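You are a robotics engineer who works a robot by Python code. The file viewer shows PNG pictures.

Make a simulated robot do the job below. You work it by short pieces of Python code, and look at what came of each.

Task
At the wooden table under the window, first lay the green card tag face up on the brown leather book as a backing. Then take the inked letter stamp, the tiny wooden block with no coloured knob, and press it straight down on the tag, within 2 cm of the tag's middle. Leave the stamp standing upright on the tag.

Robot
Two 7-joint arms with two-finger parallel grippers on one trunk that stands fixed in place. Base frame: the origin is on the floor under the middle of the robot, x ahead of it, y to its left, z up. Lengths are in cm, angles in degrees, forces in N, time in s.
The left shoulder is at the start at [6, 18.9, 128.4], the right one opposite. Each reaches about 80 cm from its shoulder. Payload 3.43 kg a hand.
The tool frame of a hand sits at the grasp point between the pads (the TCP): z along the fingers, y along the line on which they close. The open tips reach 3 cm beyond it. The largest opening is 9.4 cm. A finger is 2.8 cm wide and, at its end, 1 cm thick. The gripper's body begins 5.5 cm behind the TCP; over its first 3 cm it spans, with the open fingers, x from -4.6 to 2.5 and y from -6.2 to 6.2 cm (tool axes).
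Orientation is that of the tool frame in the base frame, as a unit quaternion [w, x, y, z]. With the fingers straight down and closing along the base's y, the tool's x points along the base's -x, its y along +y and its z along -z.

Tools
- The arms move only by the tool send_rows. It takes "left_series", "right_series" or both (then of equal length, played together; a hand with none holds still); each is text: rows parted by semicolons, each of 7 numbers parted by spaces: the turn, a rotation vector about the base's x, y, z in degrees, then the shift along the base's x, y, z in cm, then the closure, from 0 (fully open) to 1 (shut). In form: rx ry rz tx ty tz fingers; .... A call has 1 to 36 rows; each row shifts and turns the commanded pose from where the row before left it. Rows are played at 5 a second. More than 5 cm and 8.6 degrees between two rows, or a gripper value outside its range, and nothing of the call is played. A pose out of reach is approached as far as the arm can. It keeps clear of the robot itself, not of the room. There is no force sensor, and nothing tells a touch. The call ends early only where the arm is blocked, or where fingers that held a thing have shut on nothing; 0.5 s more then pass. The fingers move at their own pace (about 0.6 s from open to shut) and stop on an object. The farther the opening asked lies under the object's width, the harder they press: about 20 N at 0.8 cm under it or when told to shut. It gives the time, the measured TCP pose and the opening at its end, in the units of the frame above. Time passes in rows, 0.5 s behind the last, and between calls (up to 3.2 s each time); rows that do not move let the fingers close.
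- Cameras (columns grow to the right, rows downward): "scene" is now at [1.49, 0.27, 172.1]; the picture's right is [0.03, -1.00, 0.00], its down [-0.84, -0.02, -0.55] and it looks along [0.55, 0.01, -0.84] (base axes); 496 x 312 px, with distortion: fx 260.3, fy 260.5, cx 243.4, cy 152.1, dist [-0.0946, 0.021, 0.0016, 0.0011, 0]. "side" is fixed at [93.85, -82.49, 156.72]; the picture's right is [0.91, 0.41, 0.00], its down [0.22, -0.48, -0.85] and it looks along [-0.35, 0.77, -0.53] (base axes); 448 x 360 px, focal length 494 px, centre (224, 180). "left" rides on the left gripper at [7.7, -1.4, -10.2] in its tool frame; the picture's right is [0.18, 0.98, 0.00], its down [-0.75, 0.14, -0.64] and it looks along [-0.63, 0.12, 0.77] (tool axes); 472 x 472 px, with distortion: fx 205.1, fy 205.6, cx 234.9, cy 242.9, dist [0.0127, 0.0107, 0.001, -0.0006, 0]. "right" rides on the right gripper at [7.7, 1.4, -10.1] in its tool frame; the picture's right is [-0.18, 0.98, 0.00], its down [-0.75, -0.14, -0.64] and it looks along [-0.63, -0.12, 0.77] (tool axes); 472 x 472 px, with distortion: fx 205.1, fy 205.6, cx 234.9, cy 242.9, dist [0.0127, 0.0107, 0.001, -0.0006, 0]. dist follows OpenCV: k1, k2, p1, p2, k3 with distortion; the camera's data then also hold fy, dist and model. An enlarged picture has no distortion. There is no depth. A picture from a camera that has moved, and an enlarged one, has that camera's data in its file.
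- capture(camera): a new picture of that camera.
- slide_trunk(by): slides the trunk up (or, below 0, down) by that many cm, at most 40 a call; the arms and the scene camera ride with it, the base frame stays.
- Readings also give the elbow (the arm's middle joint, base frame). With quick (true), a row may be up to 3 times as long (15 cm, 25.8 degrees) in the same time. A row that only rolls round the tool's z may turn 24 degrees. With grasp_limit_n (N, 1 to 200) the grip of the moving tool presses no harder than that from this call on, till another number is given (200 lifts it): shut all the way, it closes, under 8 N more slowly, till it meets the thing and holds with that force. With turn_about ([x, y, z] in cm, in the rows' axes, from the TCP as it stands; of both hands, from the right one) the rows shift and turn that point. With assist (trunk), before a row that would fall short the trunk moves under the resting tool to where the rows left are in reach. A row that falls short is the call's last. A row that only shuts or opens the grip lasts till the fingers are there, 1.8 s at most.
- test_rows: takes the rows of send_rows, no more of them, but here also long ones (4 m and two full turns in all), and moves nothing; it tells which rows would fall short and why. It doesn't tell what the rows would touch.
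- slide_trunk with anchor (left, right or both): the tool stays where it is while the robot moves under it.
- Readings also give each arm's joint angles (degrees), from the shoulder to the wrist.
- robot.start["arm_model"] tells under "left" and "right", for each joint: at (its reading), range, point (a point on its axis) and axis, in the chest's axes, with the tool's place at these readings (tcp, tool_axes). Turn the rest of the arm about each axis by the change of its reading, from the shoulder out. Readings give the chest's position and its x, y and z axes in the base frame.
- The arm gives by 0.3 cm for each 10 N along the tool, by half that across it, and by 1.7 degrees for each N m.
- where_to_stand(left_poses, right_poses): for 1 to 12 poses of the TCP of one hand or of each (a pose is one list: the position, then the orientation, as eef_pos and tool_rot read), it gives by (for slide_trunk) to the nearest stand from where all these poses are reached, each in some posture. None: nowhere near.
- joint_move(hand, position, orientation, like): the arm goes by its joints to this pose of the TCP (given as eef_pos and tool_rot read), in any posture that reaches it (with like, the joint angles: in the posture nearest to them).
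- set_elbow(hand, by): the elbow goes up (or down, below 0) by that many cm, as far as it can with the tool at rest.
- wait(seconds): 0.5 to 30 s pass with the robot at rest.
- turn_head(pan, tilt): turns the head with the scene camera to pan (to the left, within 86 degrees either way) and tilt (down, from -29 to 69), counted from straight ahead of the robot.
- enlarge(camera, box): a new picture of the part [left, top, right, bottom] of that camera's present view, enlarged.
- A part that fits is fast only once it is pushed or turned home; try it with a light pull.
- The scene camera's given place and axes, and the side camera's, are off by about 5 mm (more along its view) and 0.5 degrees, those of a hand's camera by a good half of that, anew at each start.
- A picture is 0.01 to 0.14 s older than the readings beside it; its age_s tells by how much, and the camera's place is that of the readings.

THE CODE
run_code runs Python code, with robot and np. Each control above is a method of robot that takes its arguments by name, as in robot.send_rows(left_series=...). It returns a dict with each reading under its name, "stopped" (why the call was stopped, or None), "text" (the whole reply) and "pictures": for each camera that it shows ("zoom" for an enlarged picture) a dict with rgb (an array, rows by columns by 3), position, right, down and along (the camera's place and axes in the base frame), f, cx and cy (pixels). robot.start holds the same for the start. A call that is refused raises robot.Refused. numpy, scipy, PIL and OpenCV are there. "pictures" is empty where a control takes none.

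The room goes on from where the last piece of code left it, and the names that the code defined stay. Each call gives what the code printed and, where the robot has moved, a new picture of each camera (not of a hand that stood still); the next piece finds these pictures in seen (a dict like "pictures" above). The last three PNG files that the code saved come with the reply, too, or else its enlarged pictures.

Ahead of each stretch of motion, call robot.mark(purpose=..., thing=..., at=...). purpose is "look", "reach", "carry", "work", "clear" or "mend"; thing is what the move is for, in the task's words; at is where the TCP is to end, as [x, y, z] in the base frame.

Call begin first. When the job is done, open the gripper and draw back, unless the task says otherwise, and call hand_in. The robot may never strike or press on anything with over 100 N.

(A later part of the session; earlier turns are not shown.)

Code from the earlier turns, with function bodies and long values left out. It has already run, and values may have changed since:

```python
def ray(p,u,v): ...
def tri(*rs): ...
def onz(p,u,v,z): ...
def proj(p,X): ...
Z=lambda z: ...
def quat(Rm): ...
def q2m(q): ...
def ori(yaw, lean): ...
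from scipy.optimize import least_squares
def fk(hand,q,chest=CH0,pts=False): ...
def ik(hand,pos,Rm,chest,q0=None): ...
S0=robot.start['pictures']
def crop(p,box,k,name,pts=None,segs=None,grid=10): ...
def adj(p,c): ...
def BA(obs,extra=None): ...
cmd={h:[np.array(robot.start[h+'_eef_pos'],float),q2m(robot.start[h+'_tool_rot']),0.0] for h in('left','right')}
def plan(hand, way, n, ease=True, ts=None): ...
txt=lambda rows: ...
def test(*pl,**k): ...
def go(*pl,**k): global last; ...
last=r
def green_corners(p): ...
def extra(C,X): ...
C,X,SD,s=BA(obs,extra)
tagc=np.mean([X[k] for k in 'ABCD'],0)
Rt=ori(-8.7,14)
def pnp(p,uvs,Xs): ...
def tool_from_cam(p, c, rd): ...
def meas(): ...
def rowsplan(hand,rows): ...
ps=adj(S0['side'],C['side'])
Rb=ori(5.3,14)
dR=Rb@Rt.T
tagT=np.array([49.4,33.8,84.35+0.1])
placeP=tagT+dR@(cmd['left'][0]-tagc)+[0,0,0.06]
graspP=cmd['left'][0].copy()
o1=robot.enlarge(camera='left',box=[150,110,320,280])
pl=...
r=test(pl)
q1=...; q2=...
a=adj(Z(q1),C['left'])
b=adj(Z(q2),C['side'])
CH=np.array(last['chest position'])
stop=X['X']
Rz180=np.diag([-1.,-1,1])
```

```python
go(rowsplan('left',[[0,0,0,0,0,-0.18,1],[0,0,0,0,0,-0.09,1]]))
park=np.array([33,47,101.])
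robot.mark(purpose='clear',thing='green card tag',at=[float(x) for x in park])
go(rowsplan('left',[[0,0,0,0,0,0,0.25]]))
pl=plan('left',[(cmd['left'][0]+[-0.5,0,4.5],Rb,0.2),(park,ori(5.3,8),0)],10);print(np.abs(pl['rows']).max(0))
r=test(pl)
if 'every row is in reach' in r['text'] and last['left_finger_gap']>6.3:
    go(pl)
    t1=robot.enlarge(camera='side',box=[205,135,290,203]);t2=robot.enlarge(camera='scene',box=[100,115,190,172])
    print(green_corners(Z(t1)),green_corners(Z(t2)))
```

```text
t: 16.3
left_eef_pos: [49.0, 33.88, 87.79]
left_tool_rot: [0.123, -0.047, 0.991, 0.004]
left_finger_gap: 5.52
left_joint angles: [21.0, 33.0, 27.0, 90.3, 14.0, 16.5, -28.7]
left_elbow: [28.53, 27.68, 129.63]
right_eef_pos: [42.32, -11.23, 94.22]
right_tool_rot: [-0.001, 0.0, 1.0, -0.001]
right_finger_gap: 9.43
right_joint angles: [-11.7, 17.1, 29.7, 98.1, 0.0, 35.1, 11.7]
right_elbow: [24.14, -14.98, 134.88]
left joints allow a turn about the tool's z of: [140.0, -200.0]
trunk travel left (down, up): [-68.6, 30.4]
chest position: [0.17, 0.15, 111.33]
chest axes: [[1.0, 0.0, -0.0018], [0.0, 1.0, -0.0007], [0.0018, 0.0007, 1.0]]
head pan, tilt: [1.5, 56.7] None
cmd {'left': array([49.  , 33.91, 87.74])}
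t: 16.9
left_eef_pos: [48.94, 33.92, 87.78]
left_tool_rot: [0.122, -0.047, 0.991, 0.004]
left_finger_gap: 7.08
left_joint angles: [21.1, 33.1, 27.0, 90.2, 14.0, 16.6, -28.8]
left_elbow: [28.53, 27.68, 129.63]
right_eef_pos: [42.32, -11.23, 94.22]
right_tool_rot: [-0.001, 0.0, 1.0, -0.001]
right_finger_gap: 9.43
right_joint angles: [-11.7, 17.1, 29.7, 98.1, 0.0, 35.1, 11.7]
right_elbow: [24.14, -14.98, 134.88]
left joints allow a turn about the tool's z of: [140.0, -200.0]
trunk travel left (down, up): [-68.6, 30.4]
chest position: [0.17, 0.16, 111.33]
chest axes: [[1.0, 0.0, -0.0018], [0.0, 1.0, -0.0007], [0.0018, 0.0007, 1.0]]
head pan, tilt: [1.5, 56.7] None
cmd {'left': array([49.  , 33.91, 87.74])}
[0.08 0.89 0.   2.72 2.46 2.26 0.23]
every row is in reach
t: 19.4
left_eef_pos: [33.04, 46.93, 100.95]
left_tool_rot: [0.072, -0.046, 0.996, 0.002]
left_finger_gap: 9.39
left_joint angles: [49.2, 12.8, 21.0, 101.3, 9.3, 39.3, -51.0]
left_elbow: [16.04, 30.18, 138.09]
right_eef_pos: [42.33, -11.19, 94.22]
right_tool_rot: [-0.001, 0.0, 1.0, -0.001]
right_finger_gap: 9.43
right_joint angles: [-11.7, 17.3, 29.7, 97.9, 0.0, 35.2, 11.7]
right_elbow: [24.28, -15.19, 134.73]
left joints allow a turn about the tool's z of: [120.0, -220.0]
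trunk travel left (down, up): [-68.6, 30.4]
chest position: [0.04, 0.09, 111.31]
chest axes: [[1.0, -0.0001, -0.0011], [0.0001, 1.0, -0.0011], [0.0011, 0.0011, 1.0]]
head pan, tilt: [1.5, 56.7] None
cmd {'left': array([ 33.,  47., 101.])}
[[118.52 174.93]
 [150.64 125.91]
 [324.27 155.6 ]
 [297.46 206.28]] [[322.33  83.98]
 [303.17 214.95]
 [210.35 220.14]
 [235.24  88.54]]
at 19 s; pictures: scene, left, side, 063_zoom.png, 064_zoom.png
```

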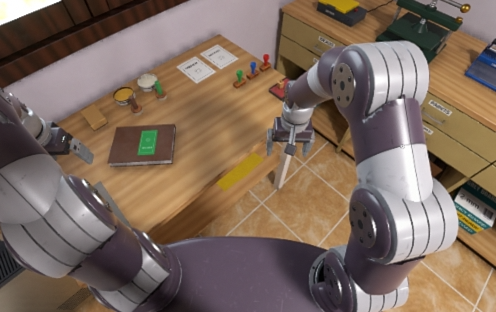

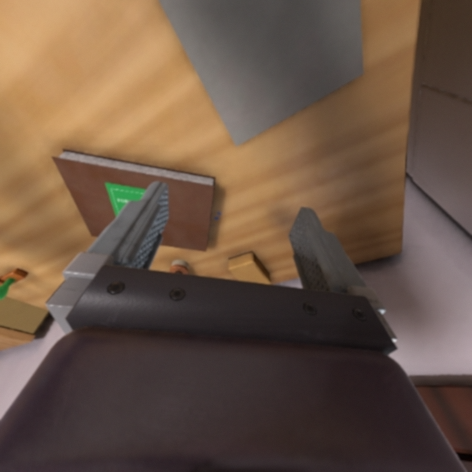

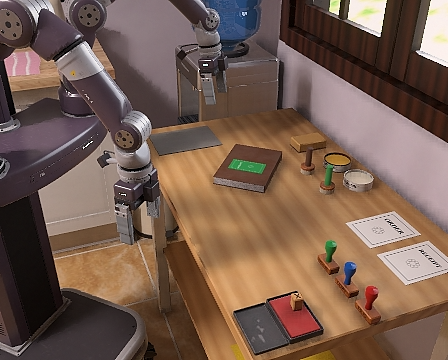

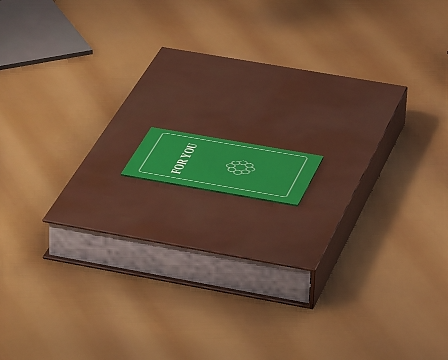

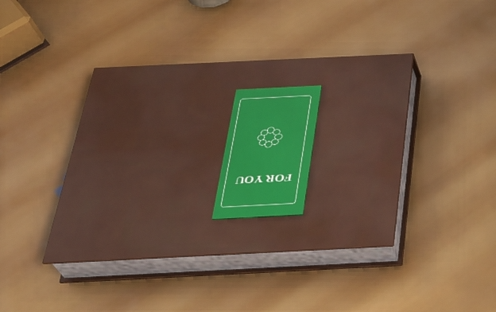

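```python
b=adj(Z(t1),C['side']);tc=np.mean([onz(b,*uv,84.43) for uv in green_corners(Z(t1))],0);print('tag centre',tc)
b=adj(Z(t2),C['scene']);print(np.mean([onz(b,*uv,84.43) for uv in green_corners(Z(t2))],0))
Rs=ori(36,48);us=np.array([np.cos(np.radians(36)),np.sin(np.radians(36)),0])
sg_P=stop+[0,0,-0.82]+0.15*us-2.2*Rs[:,2];print(sg_P)
pre=sg_P+[0,0,4.5]-2.5*us
print(ik('right',sg_P,Rs,CH+[0,0,-8],[3,80,0,30,45,40,-65]),ik('right',pre,Rs,CH+[0,0,-8],[3,80,0,30,45,40,-65]))
pl=plan('right',[(pre+[0,0,8],Rs,0.42)],13);print(np.abs(pl['rows']).max(0))
r=test(pl)
if 'every row is in reach' in r['text']:
    robot.mark(purpose='reach',thing='inked letter stamp',at=[float(x) for x in sg_P])
    go(pl,grasp_limit_n=200)
    if not last['stopped']:
        last=robot.slide_trunk(by=-8);print(last['text'])
        for h in cmd: cmd[h][0]=cmd[h][0]+[0,0,-8]
        print(cmd['right'][0])
```

```text
tag centre [49.28 33.95 84.43]
[49.71 33.99 84.43]
[ 77.   -13.06  87.22]
(array([  3.15,  80.7 ,  -1.72,  28.11,  44.94,  41.63, -65.28]), np.float64(5.257110445185658e-05)) (array([  4.74,  64.6 ,   5.82,  41.32,  49.59,  39.57, -72.1 ]), np.float64(0.00022758767714915686))
[1.45 4.46 3.25 3.14 0.31 0.54 0.42]
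every row is in reach
t: 22.5
left_eef_pos: [33.12, 46.87, 100.99]
left_tool_rot: [0.071, -0.045, 0.996, 0.003]
left_finger_gap: 9.39
left_joint angles: [49.2, 12.6, 21.0, 101.5, 9.2, 39.2, -50.9]
left_elbow: [15.78, 30.39, 138.11]
right_eef_pos: [74.9, -14.43, 99.76]
right_tool_rot: [0.386, -0.283, 0.869, 0.125]
right_finger_gap: 5.49
right_joint angles: [4.8, 60.3, 15.7, 34.2, 48.2, 40.5, -70.5]
right_elbow: [35.92, -21.42, 119.74]
right joints allow a turn about the tool's z of: [240.0, -110.0]
trunk travel left (down, up): [-68.6, 30.4]
chest position: [0.11, 0.01, 111.4]
chest axes: [[1.0, 0.0, -0.0018], [0.0, 1.0, -0.0007], [0.0018, 0.0007, 1.0]]
head pan, tilt: [1.5, 56.7] None
cmd {'right': array([ 74.98, -14.52,  99.72])}
t: 24.2
left_eef_pos: [33.16, 46.94, 93.01]
left_tool_rot: [0.071, -0.045, 0.996, 0.003]
left_finger_gap: 9.39
left_joint angles: [49.2, 12.7, 21.3, 101.5, 9.2, 38.9, -50.9]
left_elbow: [15.86, 30.48, 130.38]
right_eef_pos: [75.01, -14.61, 91.86]
right_tool_rot: [0.387, -0.282, 0.869, 0.124]
right_finger_gap: 5.49
right_joint angles: [4.7, 60.7, 15.5, 34.1, 48.3, 40.4, -70.5]
right_elbow: [36.29, -21.35, 111.47]
trunk travel left (down, up): [-60.6, 38.4]
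chest position: [0.17, 0.02, 103.43]
chest axes: [[1.0, 0.0, -0.0017], [0.0, 1.0, -0.0005], [0.0017, 0.0005, 1.0]]
head pan, tilt: [1.5, 56.7]
[ 74.98 -14.52  91.72]
at 24 s; pictures: scene, right, left, side
```

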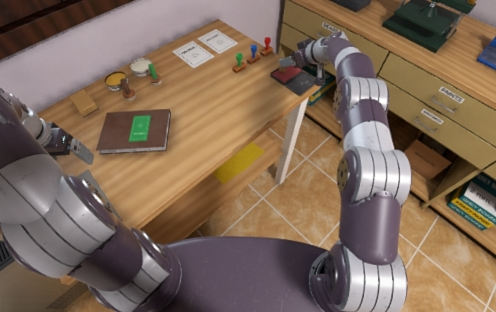

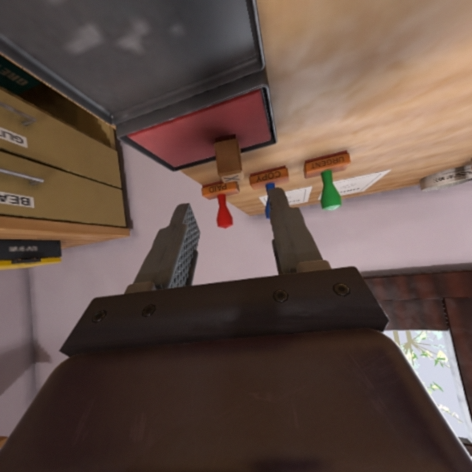

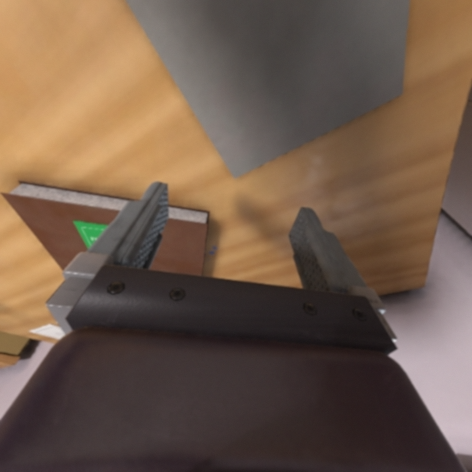

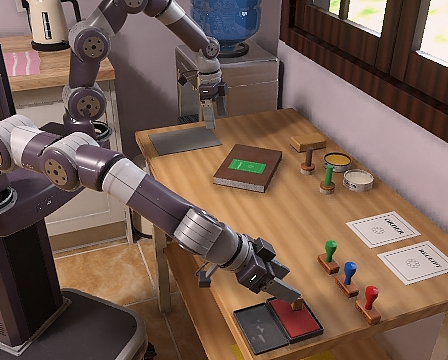

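```python
u1=robot.enlarge(camera='right',box=[170,120,290,240]);u2=robot.enlarge(camera='side',box=[250,265,325,325])
PR=[np.array(last['right_eef_pos']),q2m(last['right_tool_rot'])]
vs=np.array([-us[1],us[0],0])
def box(top,u,w=1.0,h=3.2):
    v=np.array([-u[1],u[0],0]);c=[top+w*(a*u+b*v) for a,b in[(1,1),(1,-1),(-1,-1),(-1,1)]];H=np.array([0,0,h])
    return [(c[i],c[i-1]) for i in range(4)]+[(c[i]-H,c[i-1]-H) for i in range(4)]+[(x,x-H) for x in c]
tips=[PR[0]+PR[1]@np.array([sx*1.38,sg*5.49/2,3]) for sx in(-1,1) for sg in(-1,1)]
crop(adj(Z(u1),C['right']),(0,0,472,472),2,'a.png',pts=tips+[stop],segs=box(stop,us),grid=50)
crop(adj(Z(u2),C['side']),(0,0,448,360),2,'b.png',pts=tips+[stop],segs=box(stop,us),grid=50)
crop(Z(u1),(150,40,310,270),4,'c.png')
```

```text
at 24 s; pictures: a.png, b.png, c.png
```

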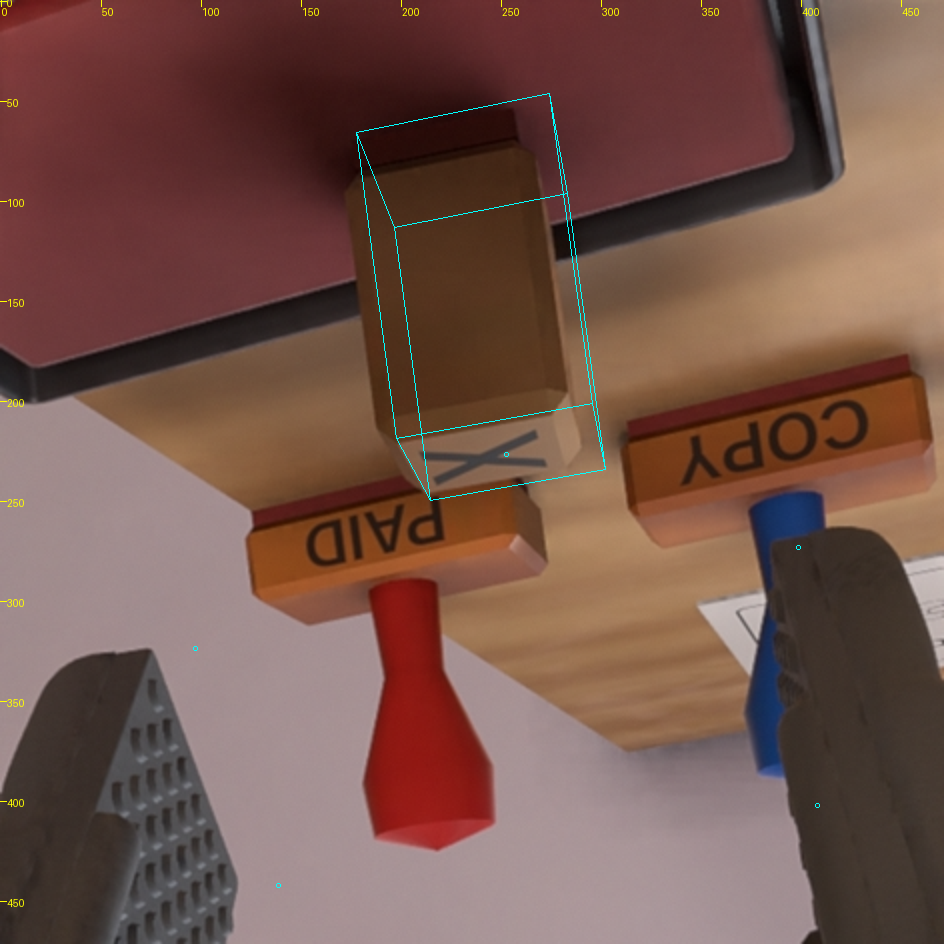

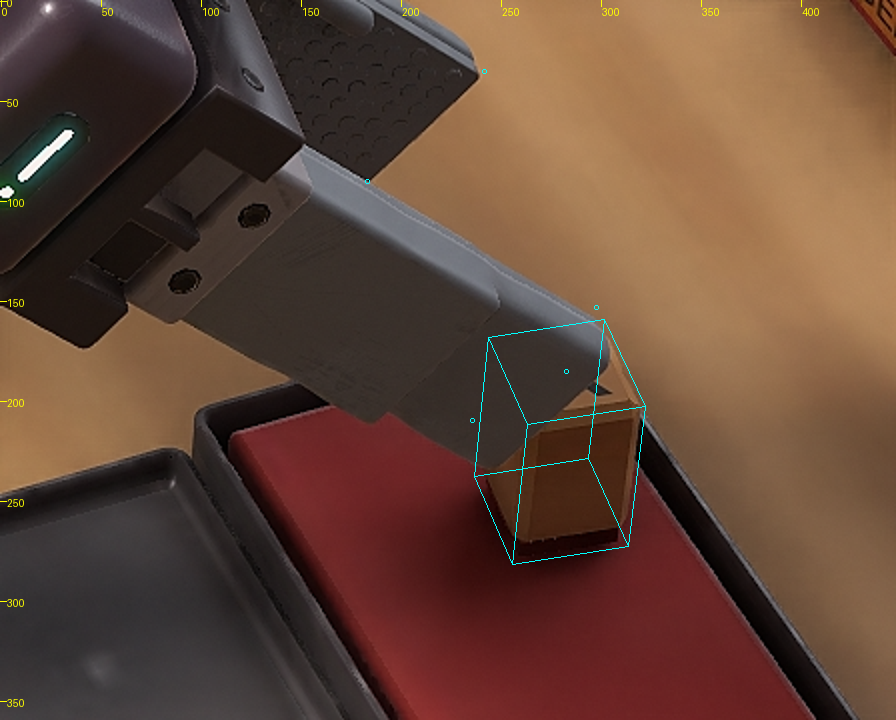

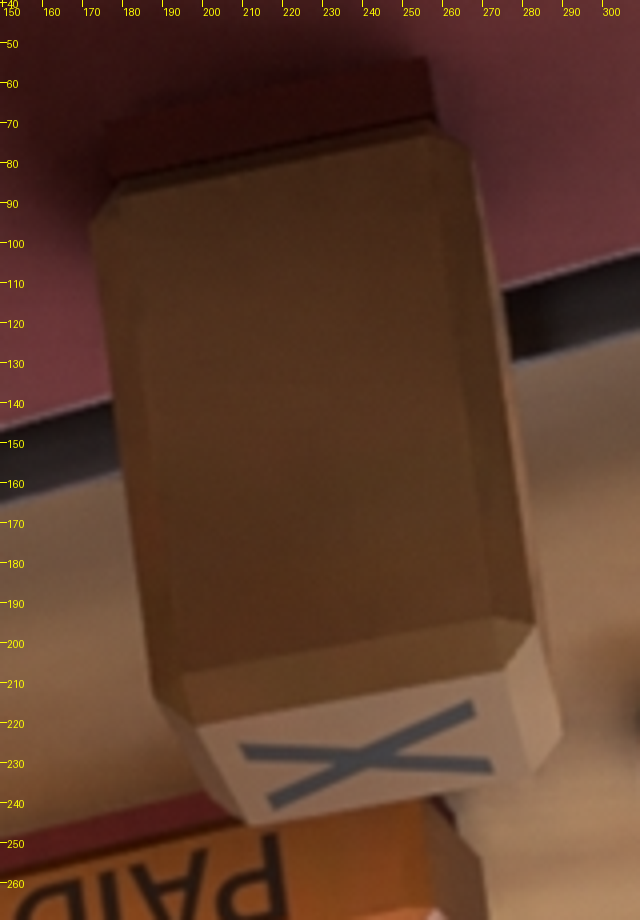

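```python
pl=plan('right',[(sg_P+[0,0,-0.05],Rs,0.55)],6)
r=test(pl)
if 'every row is in reach' in r['text']:
    go(pl)
    v1=robot.enlarge(camera='right',box=[170,140,290,260]);v2=robot.enlarge(camera='side',box=[250,265,325,325]);v3=robot.enlarge(camera='scene',box=[255,45,335,95])
```

```text
every row is in reach
t: 26.0
left_eef_pos: [32.91, 47.0, 93.02]
left_tool_rot: [0.073, -0.045, 0.996, 0.003]
left_finger_gap: 9.39
left_joint angles: [49.1, 13.0, 21.3, 101.3, 9.1, 38.8, -50.7]
left_elbow: [15.93, 30.5, 130.28]
right_eef_pos: [77.01, -13.17, 88.52]
right_tool_rot: [0.401, -0.282, 0.864, 0.117]
right_finger_gap: 4.14
right_joint angles: [3.1, 75.9, 6.4, 24.3, 45.8, 40.4, -66.4]
right_elbow: [37.39, -20.46, 106.11]
right joints allow a turn about the tool's z of: [240.0, -110.0]
trunk travel left (down, up): [-60.6, 38.4]
chest position: [-0.14, 0.07, 103.54]
chest axes: [[1.0, -0.0001, 0.0014], [0.0001, 1.0, -0.001], [-0.0014, 0.001, 1.0]]
head pan, tilt: [1.5, 56.7] None
cmd {'right': array([ 77.  , -13.06,  87.17])}
at 26 s; pictures: scene, right, side, 074_zoom.png, 075_zoom.png, 076_zoom.png
```

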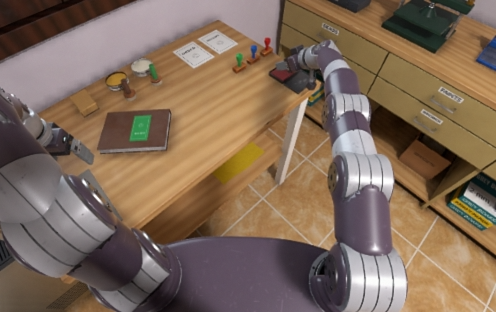

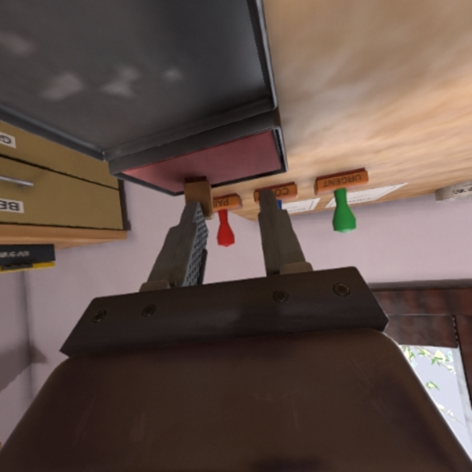

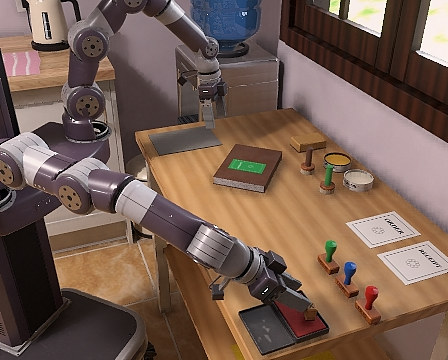

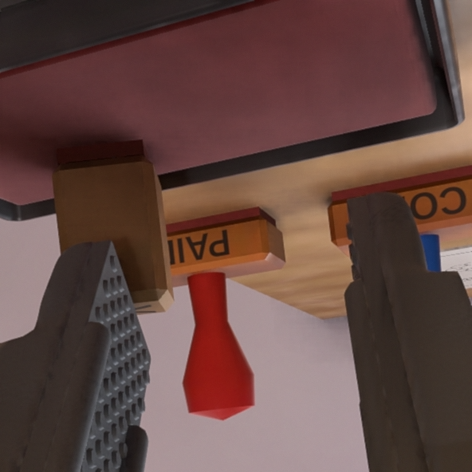

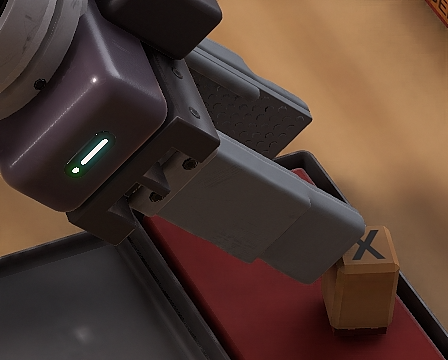

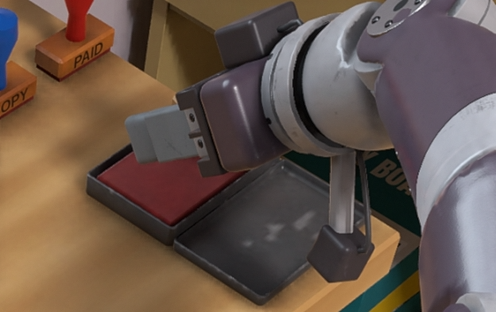

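```python
w1=robot.enlarge(camera='side',box=[190,250,290,330]);w2=robot.enlarge(camera='side',box=[225,280,345,360])
PRc=[np.array(last['right_eef_pos']),q2m(last['right_tool_rot'])]
print('cam',PRc[0]+PRc[1]@[7.7,1.4,-10.1])
robot.mark(purpose='mend',thing='inked letter stamp',at=[77.0,-13.06,90.7])
go(rowsplan('right',[[0,0,0,0,0,1.5,0.55],[0,0,0,0,0,1.3,0.55],[0,0,0,0,0,0.7,0.55]]))
w3=robot.enlarge(camera='side',box=[225,280,345,360])
for z,n in((w1,'a.png'),(w2,'b.png'),(w3,'c.png')): crop(adj(Z(z),C['side']),(0,0,448,360),2,n,grid=50,pts=[PRc[0]+PRc[1]@[7.7,1.4,-10.1]])
```

```text
cam [ 65.87 -19.38  89.22]
t: 27.1
left_eef_pos: [33.03, 46.96, 93.16]
left_tool_rot: [0.072, -0.046, 0.996, 0.003]
left_finger_gap: 9.39
left_joint angles: [49.2, 12.7, 21.3, 101.5, 9.2, 38.8, -50.9]
left_elbow: [16.12, 30.54, 130.49]
right_eef_pos: [77.07, -13.1, 90.6]
right_tool_rot: [0.388, -0.281, 0.869, 0.126]
right_finger_gap: 4.18
right_joint angles: [3.2, 73.8, 4.6, 25.8, 43.1, 43.6, -62.5]
right_elbow: [37.41, -20.48, 107.68]
right joints allow a turn about the tool's z of: [230.0, -120.0]
trunk travel left (down, up): [-60.6, 38.4]
chest position: [0.27, 0.13, 103.59]
chest axes: [[1.0, 0.0001, -0.0022], [-0.0001, 1.0, -0.0007], [0.0022, 0.0007, 1.0]]
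head pan, tilt: [1.5, 56.7] None
cmd {'right': array([ 77.  , -13.06,  90.67])}
at 27 s; pictures: scene, right, side, a.png, b.png, c.png
```

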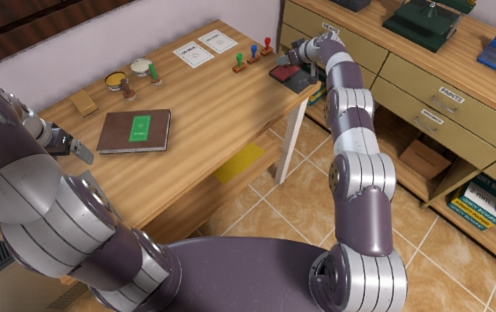

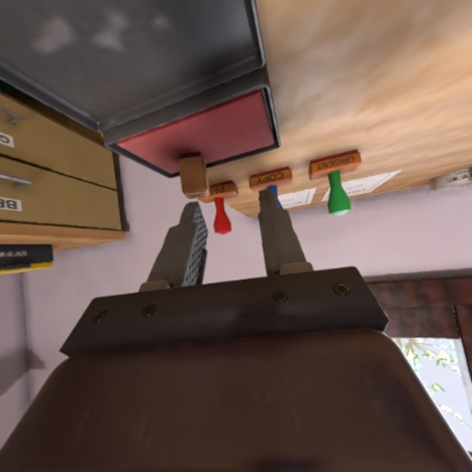

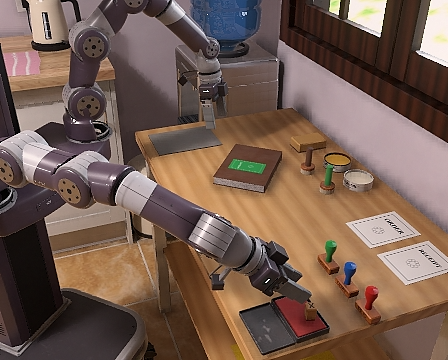

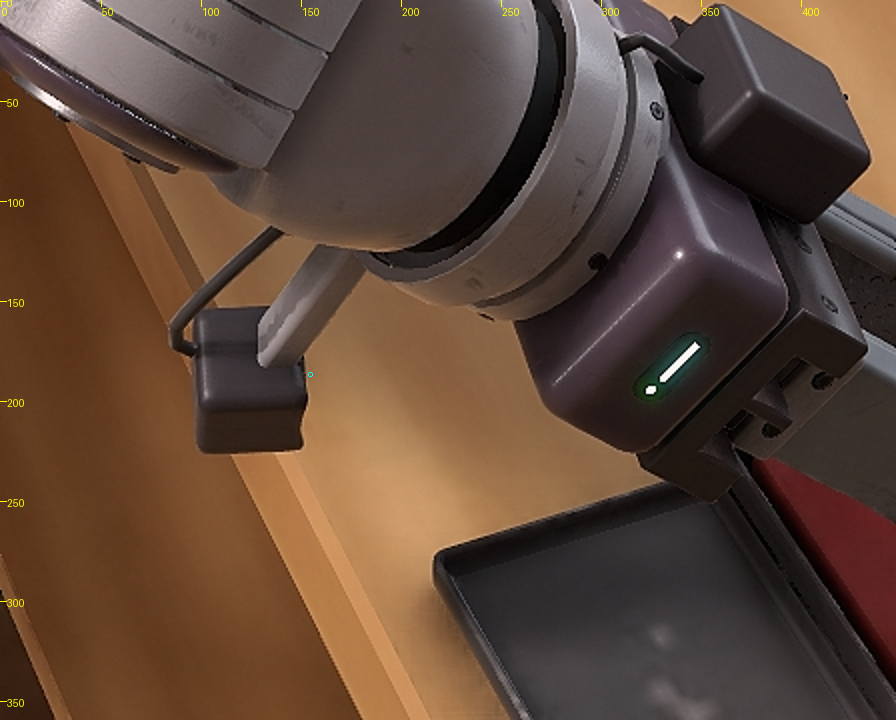

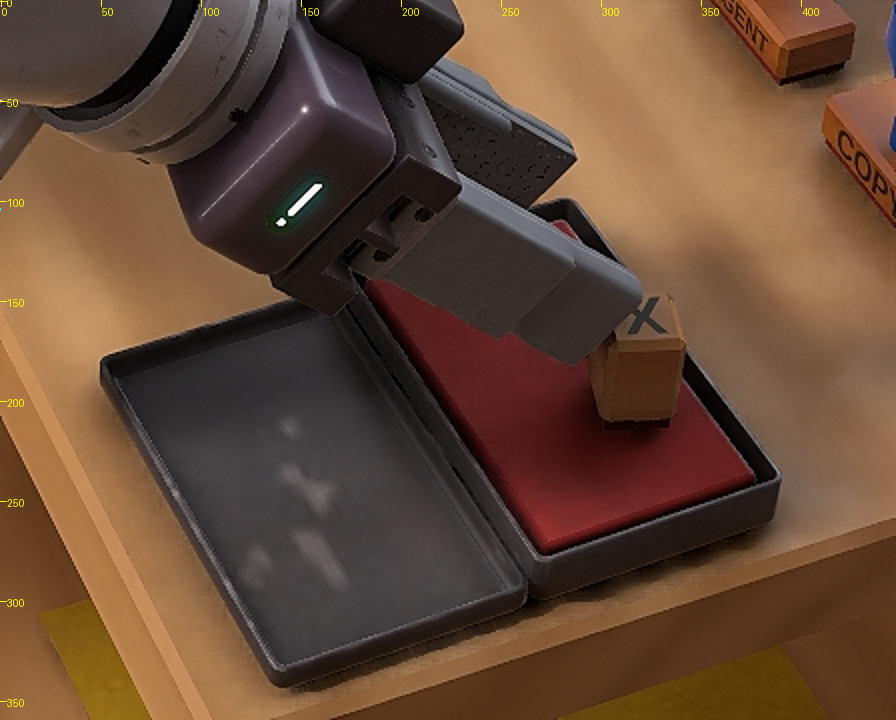

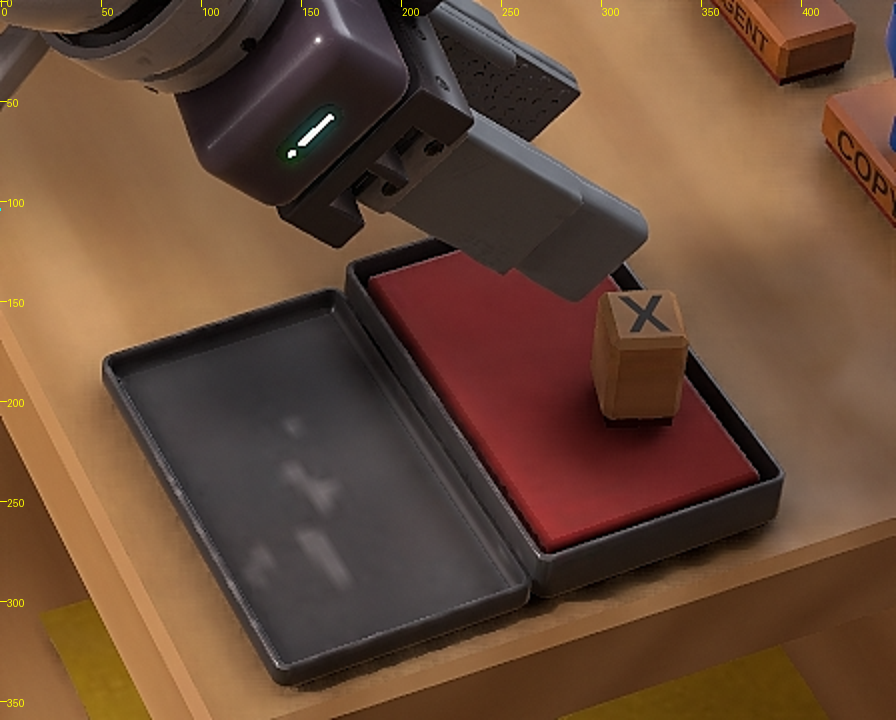

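```python
x1=robot.enlarge(camera='right',box=[155,130,295,270]);x2=robot.enlarge(camera='side',box=[265,275,340,335]);x3=robot.enlarge(camera='right',box=[155,135,235,215])
PR=[np.array(last['right_eef_pos']),q2m(last['right_tool_rot'])]
crop(Z(x1),(0,0,472,472),2,'a.png',grid=50);crop(Z(x2),(215,185,335,345),6,'b.png');crop(Z(x3),(110,80,340,400),3,'c.png',grid=20)
```

```text
at 27 s; pictures: a.png, b.png, c.png
```

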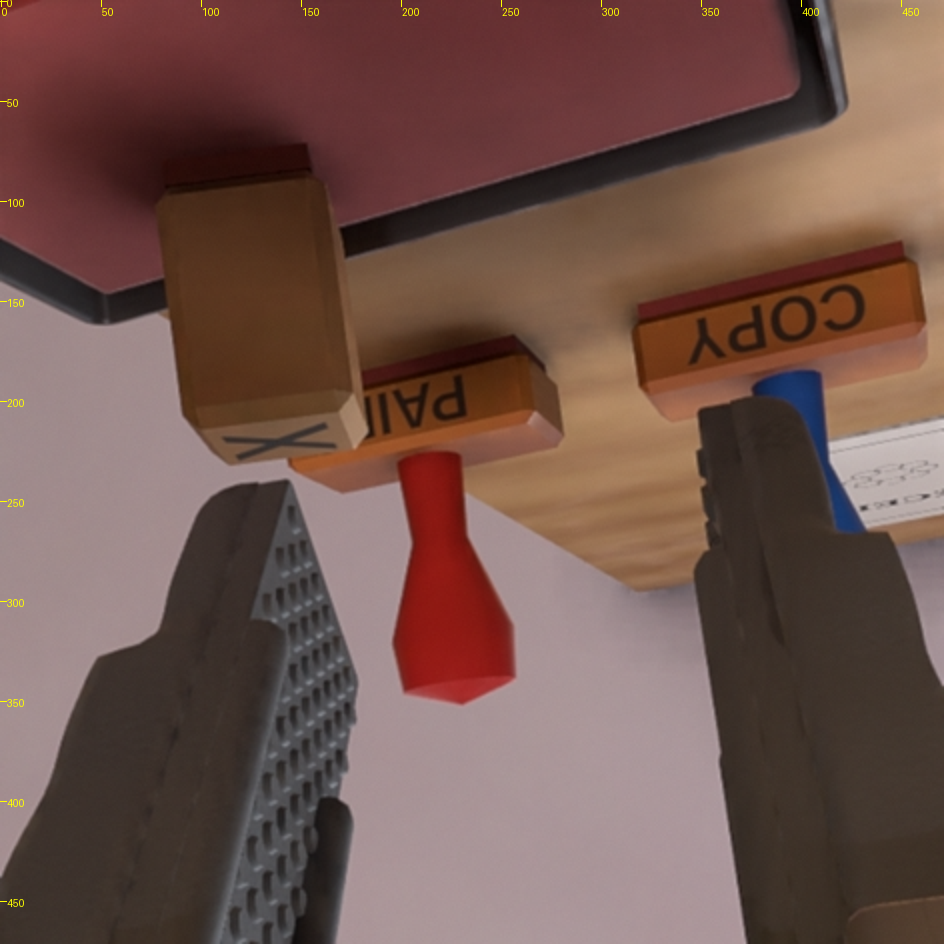

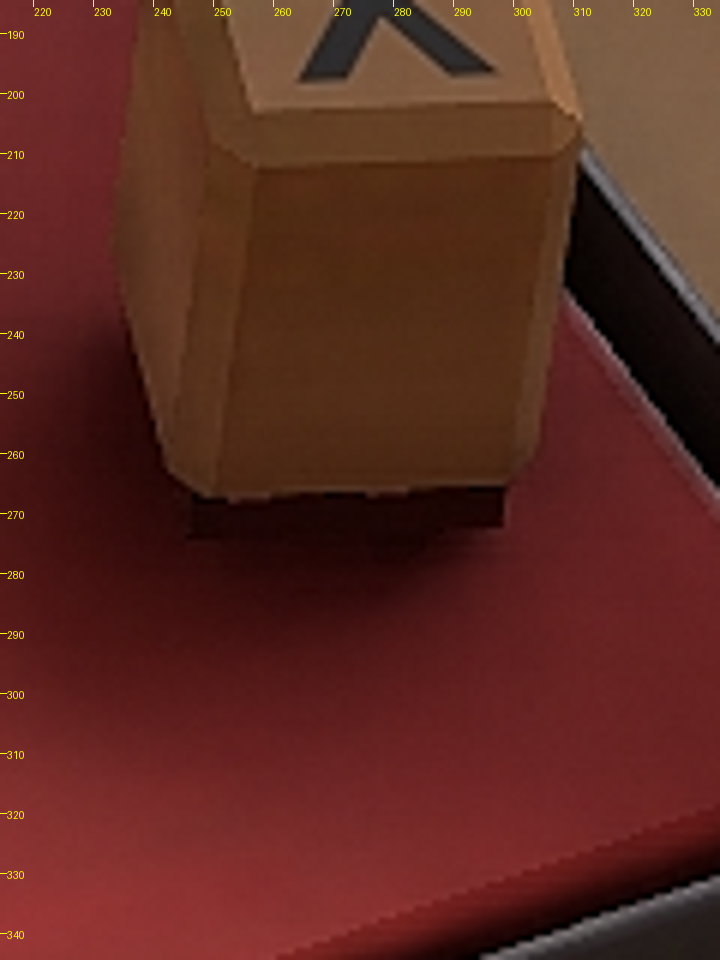

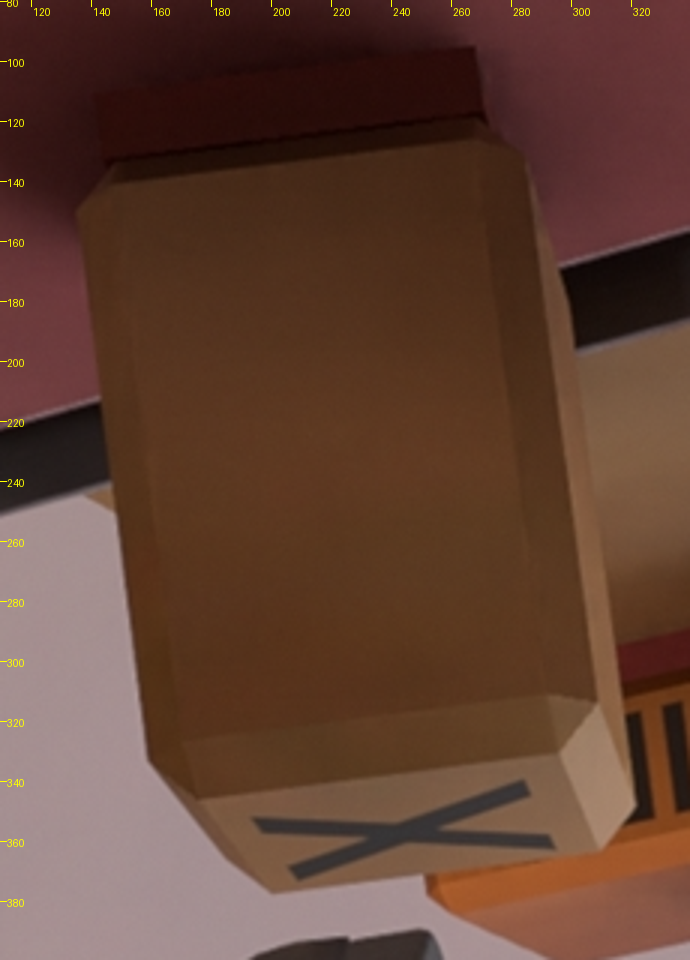

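```python
def fr(c):
    p=adj(Z(x1),c);g=last['right_finger_gap']/2
    r=[(proj(p,PR[0]+PR[1]@np.array([sx*1.36,sg*g,3]))-uv)/2 for sx,sg,uv in[(1,-1,(144.5,238.5)),(-1,-1,(179,341)),(1,1,(348,203))]]
    r.append((proj(adj(Z(u1),c),stop)-(241,229))/3)
    return np.r_[np.concatenate(r),c/[.25,.25,.4,.25,.25,.25]]
s=least_squares(fr,C['right']);CR=s.x;print(CR,s.fun)
a=adj(Z(x3),CR);b=adj(Z(x2),C['side'])
print(tri(ray(a,245,357),ray(b,277.5,183)))
stop2=onz(b,277.5,183,86.57);print(stop2,stop2-stop,(stop2-stop)@us,(stop2-stop)@vs)
d=onz(b,306.5,201,86.57)-onz(b,256.5,203,86.57);print(np.degrees(np.arctan2(d[1],d[0])))
c=[onz(a,*uv,86.57) for uv in[(175,346),(295,330),(309,363),(201,377)]]
for i in range(4):
    d=c[(i+1)%4]-c[i];print(c[i],np.linalg.norm(d),np.degrees(np.arctan2(d[1],d[0])))
print('stamp in tool at contact',PRc[1].T@(stop2-PRc[0]))
print('base',tri(ray(a,141,110),ray(b,245.5,274)))
CH=np.array(last['chest position'])
for dz in(0,-4):
  for yaw in (27,22):
    for lean in (52,55,58,61,64):
        Rm=ori(yaw,lean);p=stop2+[0,0,-.82]-2.2*Rm[:,2]
        print(dz,yaw,lean,*ik('right',p,Rm,CH+[0,0,dz],last['right_joint angles']),'cam',p+Rm@[7.7,1.4,-10.1],'low',(p+Rm@[1.4,0,3])[2])
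```

```text
[ 0.3  -0.29  0.4   0.05  0.08 -0.03] [ 0.43 -0.46  0.58  0.31 -0.39 -0.06 -0.52  0.08  1.21 -1.16  1.01  0.2
  0.33 -0.11]
(array([ 81.39, -13.39,  86.54]), [np.float64(0.0814071661280552), np.float64(0.08140716612807056)])
[ 81.41 -13.53  86.57] [ 3.2  -1.35  0.  ] 1.798700125714533 -2.9753587090523053
27.247454356744957
[ 81.04 -14.38  86.57] 1.555809694601843 118.00122615399391
[ 80.31 -13.01  86.57] 1.5783249055483797 27.768692705794546
[ 81.71 -12.27  86.57] 1.5372975863325709 -62.8601528610811
[ 82.41 -13.64  86.57] 1.5552496828944893 -151.54636135269203
stamp in tool at contact [-0.66 -2.8   3.87]
base (array([ 80.99, -14.53,  83.39]), [np.float64(0.12247608724666335), np.float64(0.12247608724666545)])
0 27 52 [  2.72  93.74 -12.24  19.62  39.63  37.65 -52.55] 0.17113555957667567 cam [ 67.91 -18.84  87.25] low 84.15425576469006
0 27 55 [  3.08  84.4    1.88  19.42  48.73  33.11 -62.03] 0.00015066991197643562 cam [ 67.86 -18.86  86.5 ] low 84.14432598891457
0 27 58 [  3.4   80.12  11.57  15.42  55.84  31.24 -68.82] 0.00021681866319752082 cam [ 67.84 -18.87  85.74] low 84.13879725399444
0 27 61 [  3.71  79.14  19.07   7.88  60.05  31.03 -72.13] 0.0003503055937382771 cam [ 67.86 -18.86  84.98] low 84.13768471380777
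0 27 64 [  3.99  79.68  23.56   2.    64.53  30.83 -75.72] 0.00044914455970242764 cam [ 67.92 -18.84  84.22] low 84.14099141774992
0 22 52 [  1.39  81.76   1.32  24.04  39.8   29.25 -50.91] 0.0002235584538945838 cam [ 67.5  -17.64  87.25] low 84.15425576469006
0 22 55 [  1.66  76.75   9.83  23.41  49.32  25.69 -60.45] 0.00013119093320444774 cam [ 67.45 -17.66  86.5 ] low 84.14432598891457
0 22 58 [  1.92  73.72  19.19  17.18  56.07  24.49 -66.74] 0.00031982367819651864 cam [ 67.43 -17.67  85.74] low 84.13879725399444
0 22 61 [  2.17  73.23  27.2    7.82  59.54  24.55 -69.38] 0.0004195660542263038 cam [ 67.45 -17.66  84.98] low 84.13768471380777
0 22 64 [  2.4   73.73  31.73   2.    65.06  24.17 -74.23] 0.0005292639631648842 cam [ 67.51 -17.64  84.22] low 84.14099141774992
-4 27 52 [  2.73  89.78 -12.13  19.63  36.73  40.77 -48.81] 0.05577407418089434 cam [ 67.91 -18.84  87.25] low 84.15425576469006
-4 27 55 [  3.08  78.09   3.35  22.34  46.6   34.41 -59.47] 4.787965920528005e-05 cam [ 67.86 -18.86  86.5 ] low 84.14432598891457
-4 27 58 [  3.4   73.54  12.11  20.29  54.29  31.91 -67.  ] 0.0002277719927020364 cam [ 67.84 -18.87  85.74] low 84.13879725399444
-4 27 61 [  3.71  71.19  20.55  14.1   59.69  31.15 -71.71] 0.00036802414155609177 cam [ 67.86 -18.86  84.98] low 84.13768471380777
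-4 27 64 [  3.99  71.38  27.47   5.05  62.55  31.43 -73.4 ] 0.00044415291622114226 cam [ 67.92 -18.84  84.22] low 84.14099141774992
-4 22 52 [  1.39  76.73   1.55  26.14  36.94  31.37 -47.6 ] 0.00018804671988345765 cam [ 67.5  -17.64  87.25] low 84.15425576469006
-4 22 55 [  1.66  71.8    8.61  27.55  46.3   27.05 -57.08] 0.00011551938532580268 cam [ 67.45 -17.66  86.5 ] low 84.14432598891457
-4 22 58 [  1.92  68.02  17.47  23.64  54.36  25.04 -64.86] 0.0002973769338920384 cam [ 67.43 -17.67  85.74] low 84.13879725399444
-4 22 61 [  2.17  65.88  26.9   15.38  59.38  24.59 -69.2 ] 0.0004213100386412017 cam [ 67.45 -17.66  84.98] low 84.13768471380777
-4 22 64 [  2.4   66.2   34.47   5.05  61.67  24.95 -70.5 ] 0.0004850567564855922 cam [ 67.51 -17.64  84.22] low 84.14099141774992
at 27 s; pictures: none, as the robot has not moved
```

```python
stop2=np.array([81.39,-13.45,86.57])
Rs=ori(26.5,54.5);us=np.array([np.cos(np.radians(26.5)),np.sin(np.radians(26.5)),0]);vs=np.array([-us[1],us[0],0])
sg_P=stop2+[0,0,-0.82]+0.1*us-2.2*Rs[:,2];print(sg_P)
r=test(plan('right',[(sg_P+[0,0,3.4]-1.0*us,Rs,0.35),(sg_P,Rs,0.35)],10))
if 'every row is in reach' in r['text']:
    robot.mark(purpose='mend',thing='inked letter stamp',at=[float(x) for x in sg_P])
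    pl=plan('right',[(sg_P+[0,0,3.3]-1.0*us+0.3*vs,ori(27.5,54),0.35),(sg_P+[0,0,2.0]-0.5*us,Rs,0.35)],7)
    go(pl)
    v1=robot.enlarge(camera='right',box=[160,130,300,270]);v2=robot.enlarge(camera='side',box=[215,255,345,355])
```

```text
[ 79.88 -14.2   87.03]
every row is in reach
t: 29.7
left_eef_pos: [33.01, 46.97, 93.16]
left_tool_rot: [0.072, -0.046, 0.996, 0.003]
left_finger_gap: 9.39
left_joint angles: [49.2, 12.8, 21.3, 101.5, 9.2, 38.8, -50.9]
left_elbow: [16.19, 30.45, 130.03]
right_eef_pos: [79.22, -14.47, 89.01]
right_tool_rot: [0.446, -0.205, 0.865, 0.104]
right_finger_gap: 5.99
right_joint angles: [3.0, 74.6, 9.0, 24.3, 50.2, 31.5, -64.0]
right_elbow: [37.47, -20.67, 106.12]
right joints allow a turn about the tool's z of: [240.0, -120.0]
trunk travel left (down, up): [-60.6, 38.4]
chest position: [0.25, 0.13, 103.6]
chest axes: [[1.0, 0.0, -0.002], [0.0, 1.0, -0.0007], [0.002, 0.0007, 1.0]]
head pan, tilt: [1.5, 56.7] None
cmd {'right': array([ 79.43, -14.43,  89.03])}
at 30 s; pictures: scene, right, side, 088_zoom.png, 089_zoom.png
```

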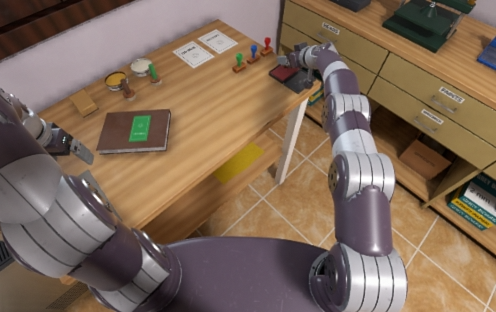

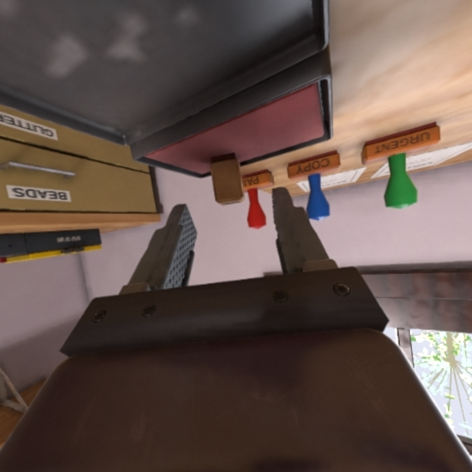

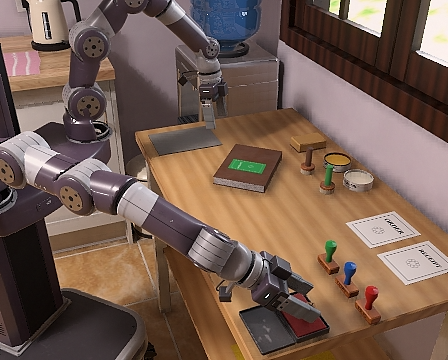

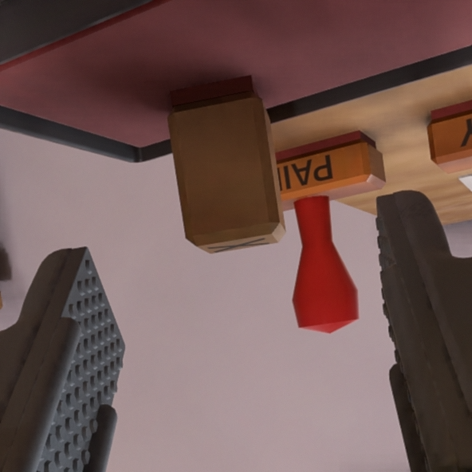

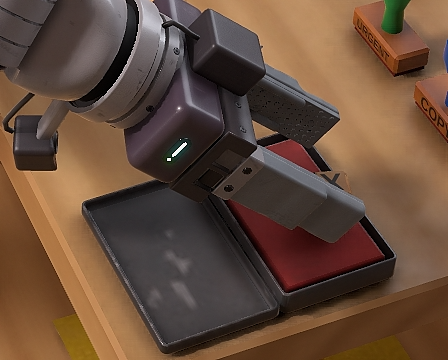

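```python
robot.mark(purpose='reach',thing='inked letter stamp',at=[float(x) for x in sg_P])
go(plan('right',[(sg_P+0.1*us,Rs,0.42)],4))
v1=robot.enlarge(camera='right',box=[160,150,300,290]);v2=robot.enlarge(camera='side',box=[215,255,345,355])
PR=[np.array(last['right_eef_pos']),q2m(last['right_tool_rot'])]
print(PR[1].T@(stop2-[0,0,.82]-PR[0]))
crop(adj(Z(v1),CR),(0,0,472,472),2,'a.png',segs=box(stop2,us),grid=50);crop(Z(v2),(0,0,448,360),2,'b.png',grid=50)
```

```text
t: 31.3
left_eef_pos: [33.02, 46.97, 93.15]
left_tool_rot: [0.072, -0.046, 0.996, 0.003]
left_finger_gap: 9.39
left_joint angles: [49.2, 12.8, 21.3, 101.5, 9.2, 38.8, -50.9]
left_elbow: [16.19, 30.45, 130.03]
right_eef_pos: [79.94, -14.26, 87.04]
right_tool_rot: [0.447, -0.204, 0.865, 0.104]
right_finger_gap: 5.4
right_joint angles: [2.9, 82.8, 3.0, 20.5, 48.6, 32.4, -61.8]
right_elbow: [37.7, -20.2, 103.13]
right joints allow a turn about the tool's z of: [230.0, -120.0]
trunk travel left (down, up): [-60.6, 38.4]
chest position: [0.26, 0.13, 103.6]
chest axes: [[1.0, 0.0, -0.0021], [0.0, 1.0, -0.0007], [0.0021, 0.0007, 1.0]]
head pan, tilt: [1.5, 56.7] None
cmd {'right': array([ 79.97, -14.16,  87.03])}
[0.09 0.08 2.1 ]
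at 31 s; pictures: scene, right, side, a.png, b.png
```

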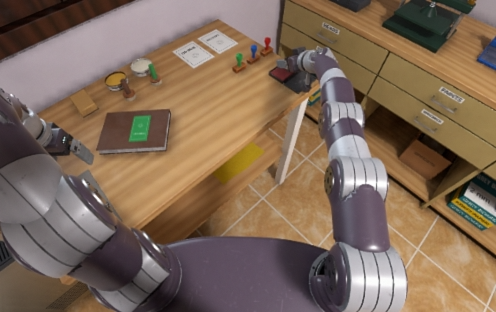

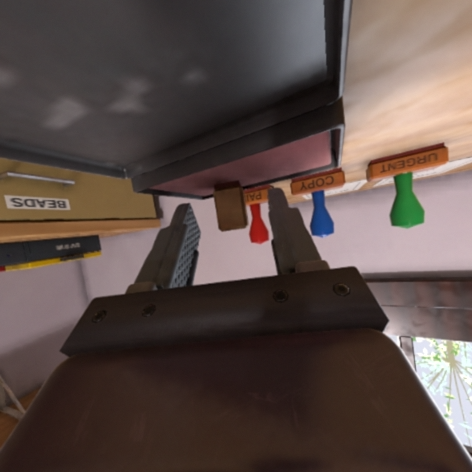

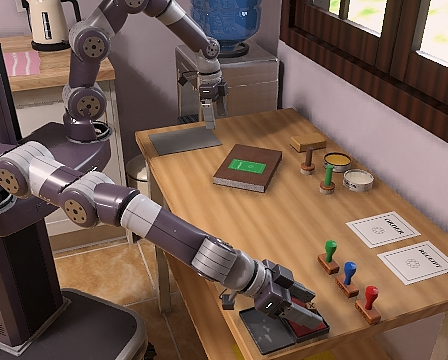

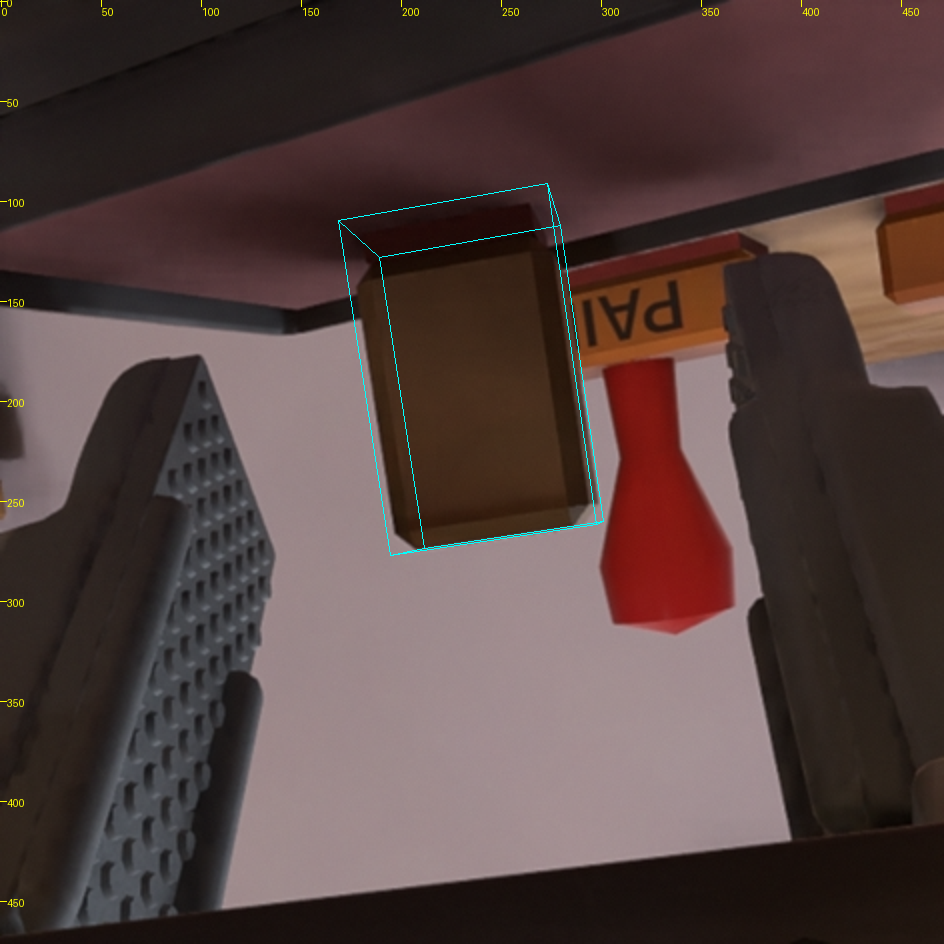

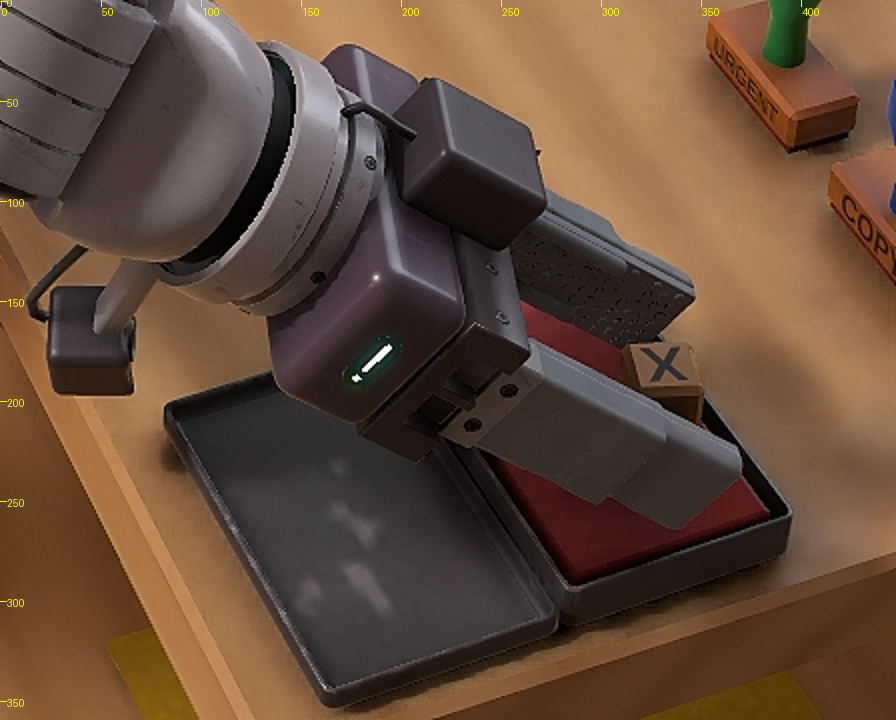

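```python
go(rowsplan('right',[[0,0,0,-0.03,0.07,0,0.62],[0,0,0,0,0,0,1]]))
v1=robot.enlarge(camera='right',box=[190,160,280,250]);v2=robot.enlarge(camera='side',box=[265,275,340,335])
PG=[np.array(last['right_eef_pos']),q2m(last['right_tool_rot'])]
graspS=cmd['right'][0].copy()
yawP=50
Rp=ori(yawP,54.5);dR=Rp@Rs.T
base=np.array([stop2[0],stop2[1],83.35]);tagC=np.array([49.33,33.98,84.43])
placeS=tagC+dR@(PG[0]-base);print(placeS,'cam',placeS+Rp@[7.7,1.4,-10.1])
print(ik('right',placeS,Rp,CH,[-50,60,20,50,0,10,0]))
```

```text
t: 32.3
left_eef_pos: [33.02, 46.96, 93.15]
left_tool_rot: [0.072, -0.046, 0.996, 0.003]
left_finger_gap: 9.39
left_joint angles: [49.2, 12.8, 21.3, 101.5, 9.2, 38.8, -50.9]
left_elbow: [16.03, 30.56, 130.41]
right_eef_pos: [79.98, -14.14, 87.05]
right_tool_rot: [0.445, -0.205, 0.865, 0.106]
right_finger_gap: 1.9
right_joint angles: [2.8, 83.2, 2.1, 20.6, 47.9, 32.6, -61.1]
right_elbow: [37.71, -20.41, 103.31]
right joints allow a turn about the tool's z of: [230.0, -120.0]
trunk travel left (down, up): [-60.6, 38.4]
chest position: [0.26, 0.13, 103.6]
chest axes: [[1.0, 0.0, -0.0021], [0.0, 1.0, -0.0007], [0.0021, 0.0007, 1.0]]
head pan, tilt: [1.5, 56.7] None
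cmd {'right': array([ 79.94, -14.09,  87.03])}
[48.31 32.78 88.13] cam [39.08 23.96 87.73]
(array([-50.93,  47.16,  25.26,  60.49,   5.82,  -7.45,  -5.22]), np.float64(0.0002595068100383066))
at 32 s; pictures: scene, right, side, 096_zoom.png, 097_zoom.png
```

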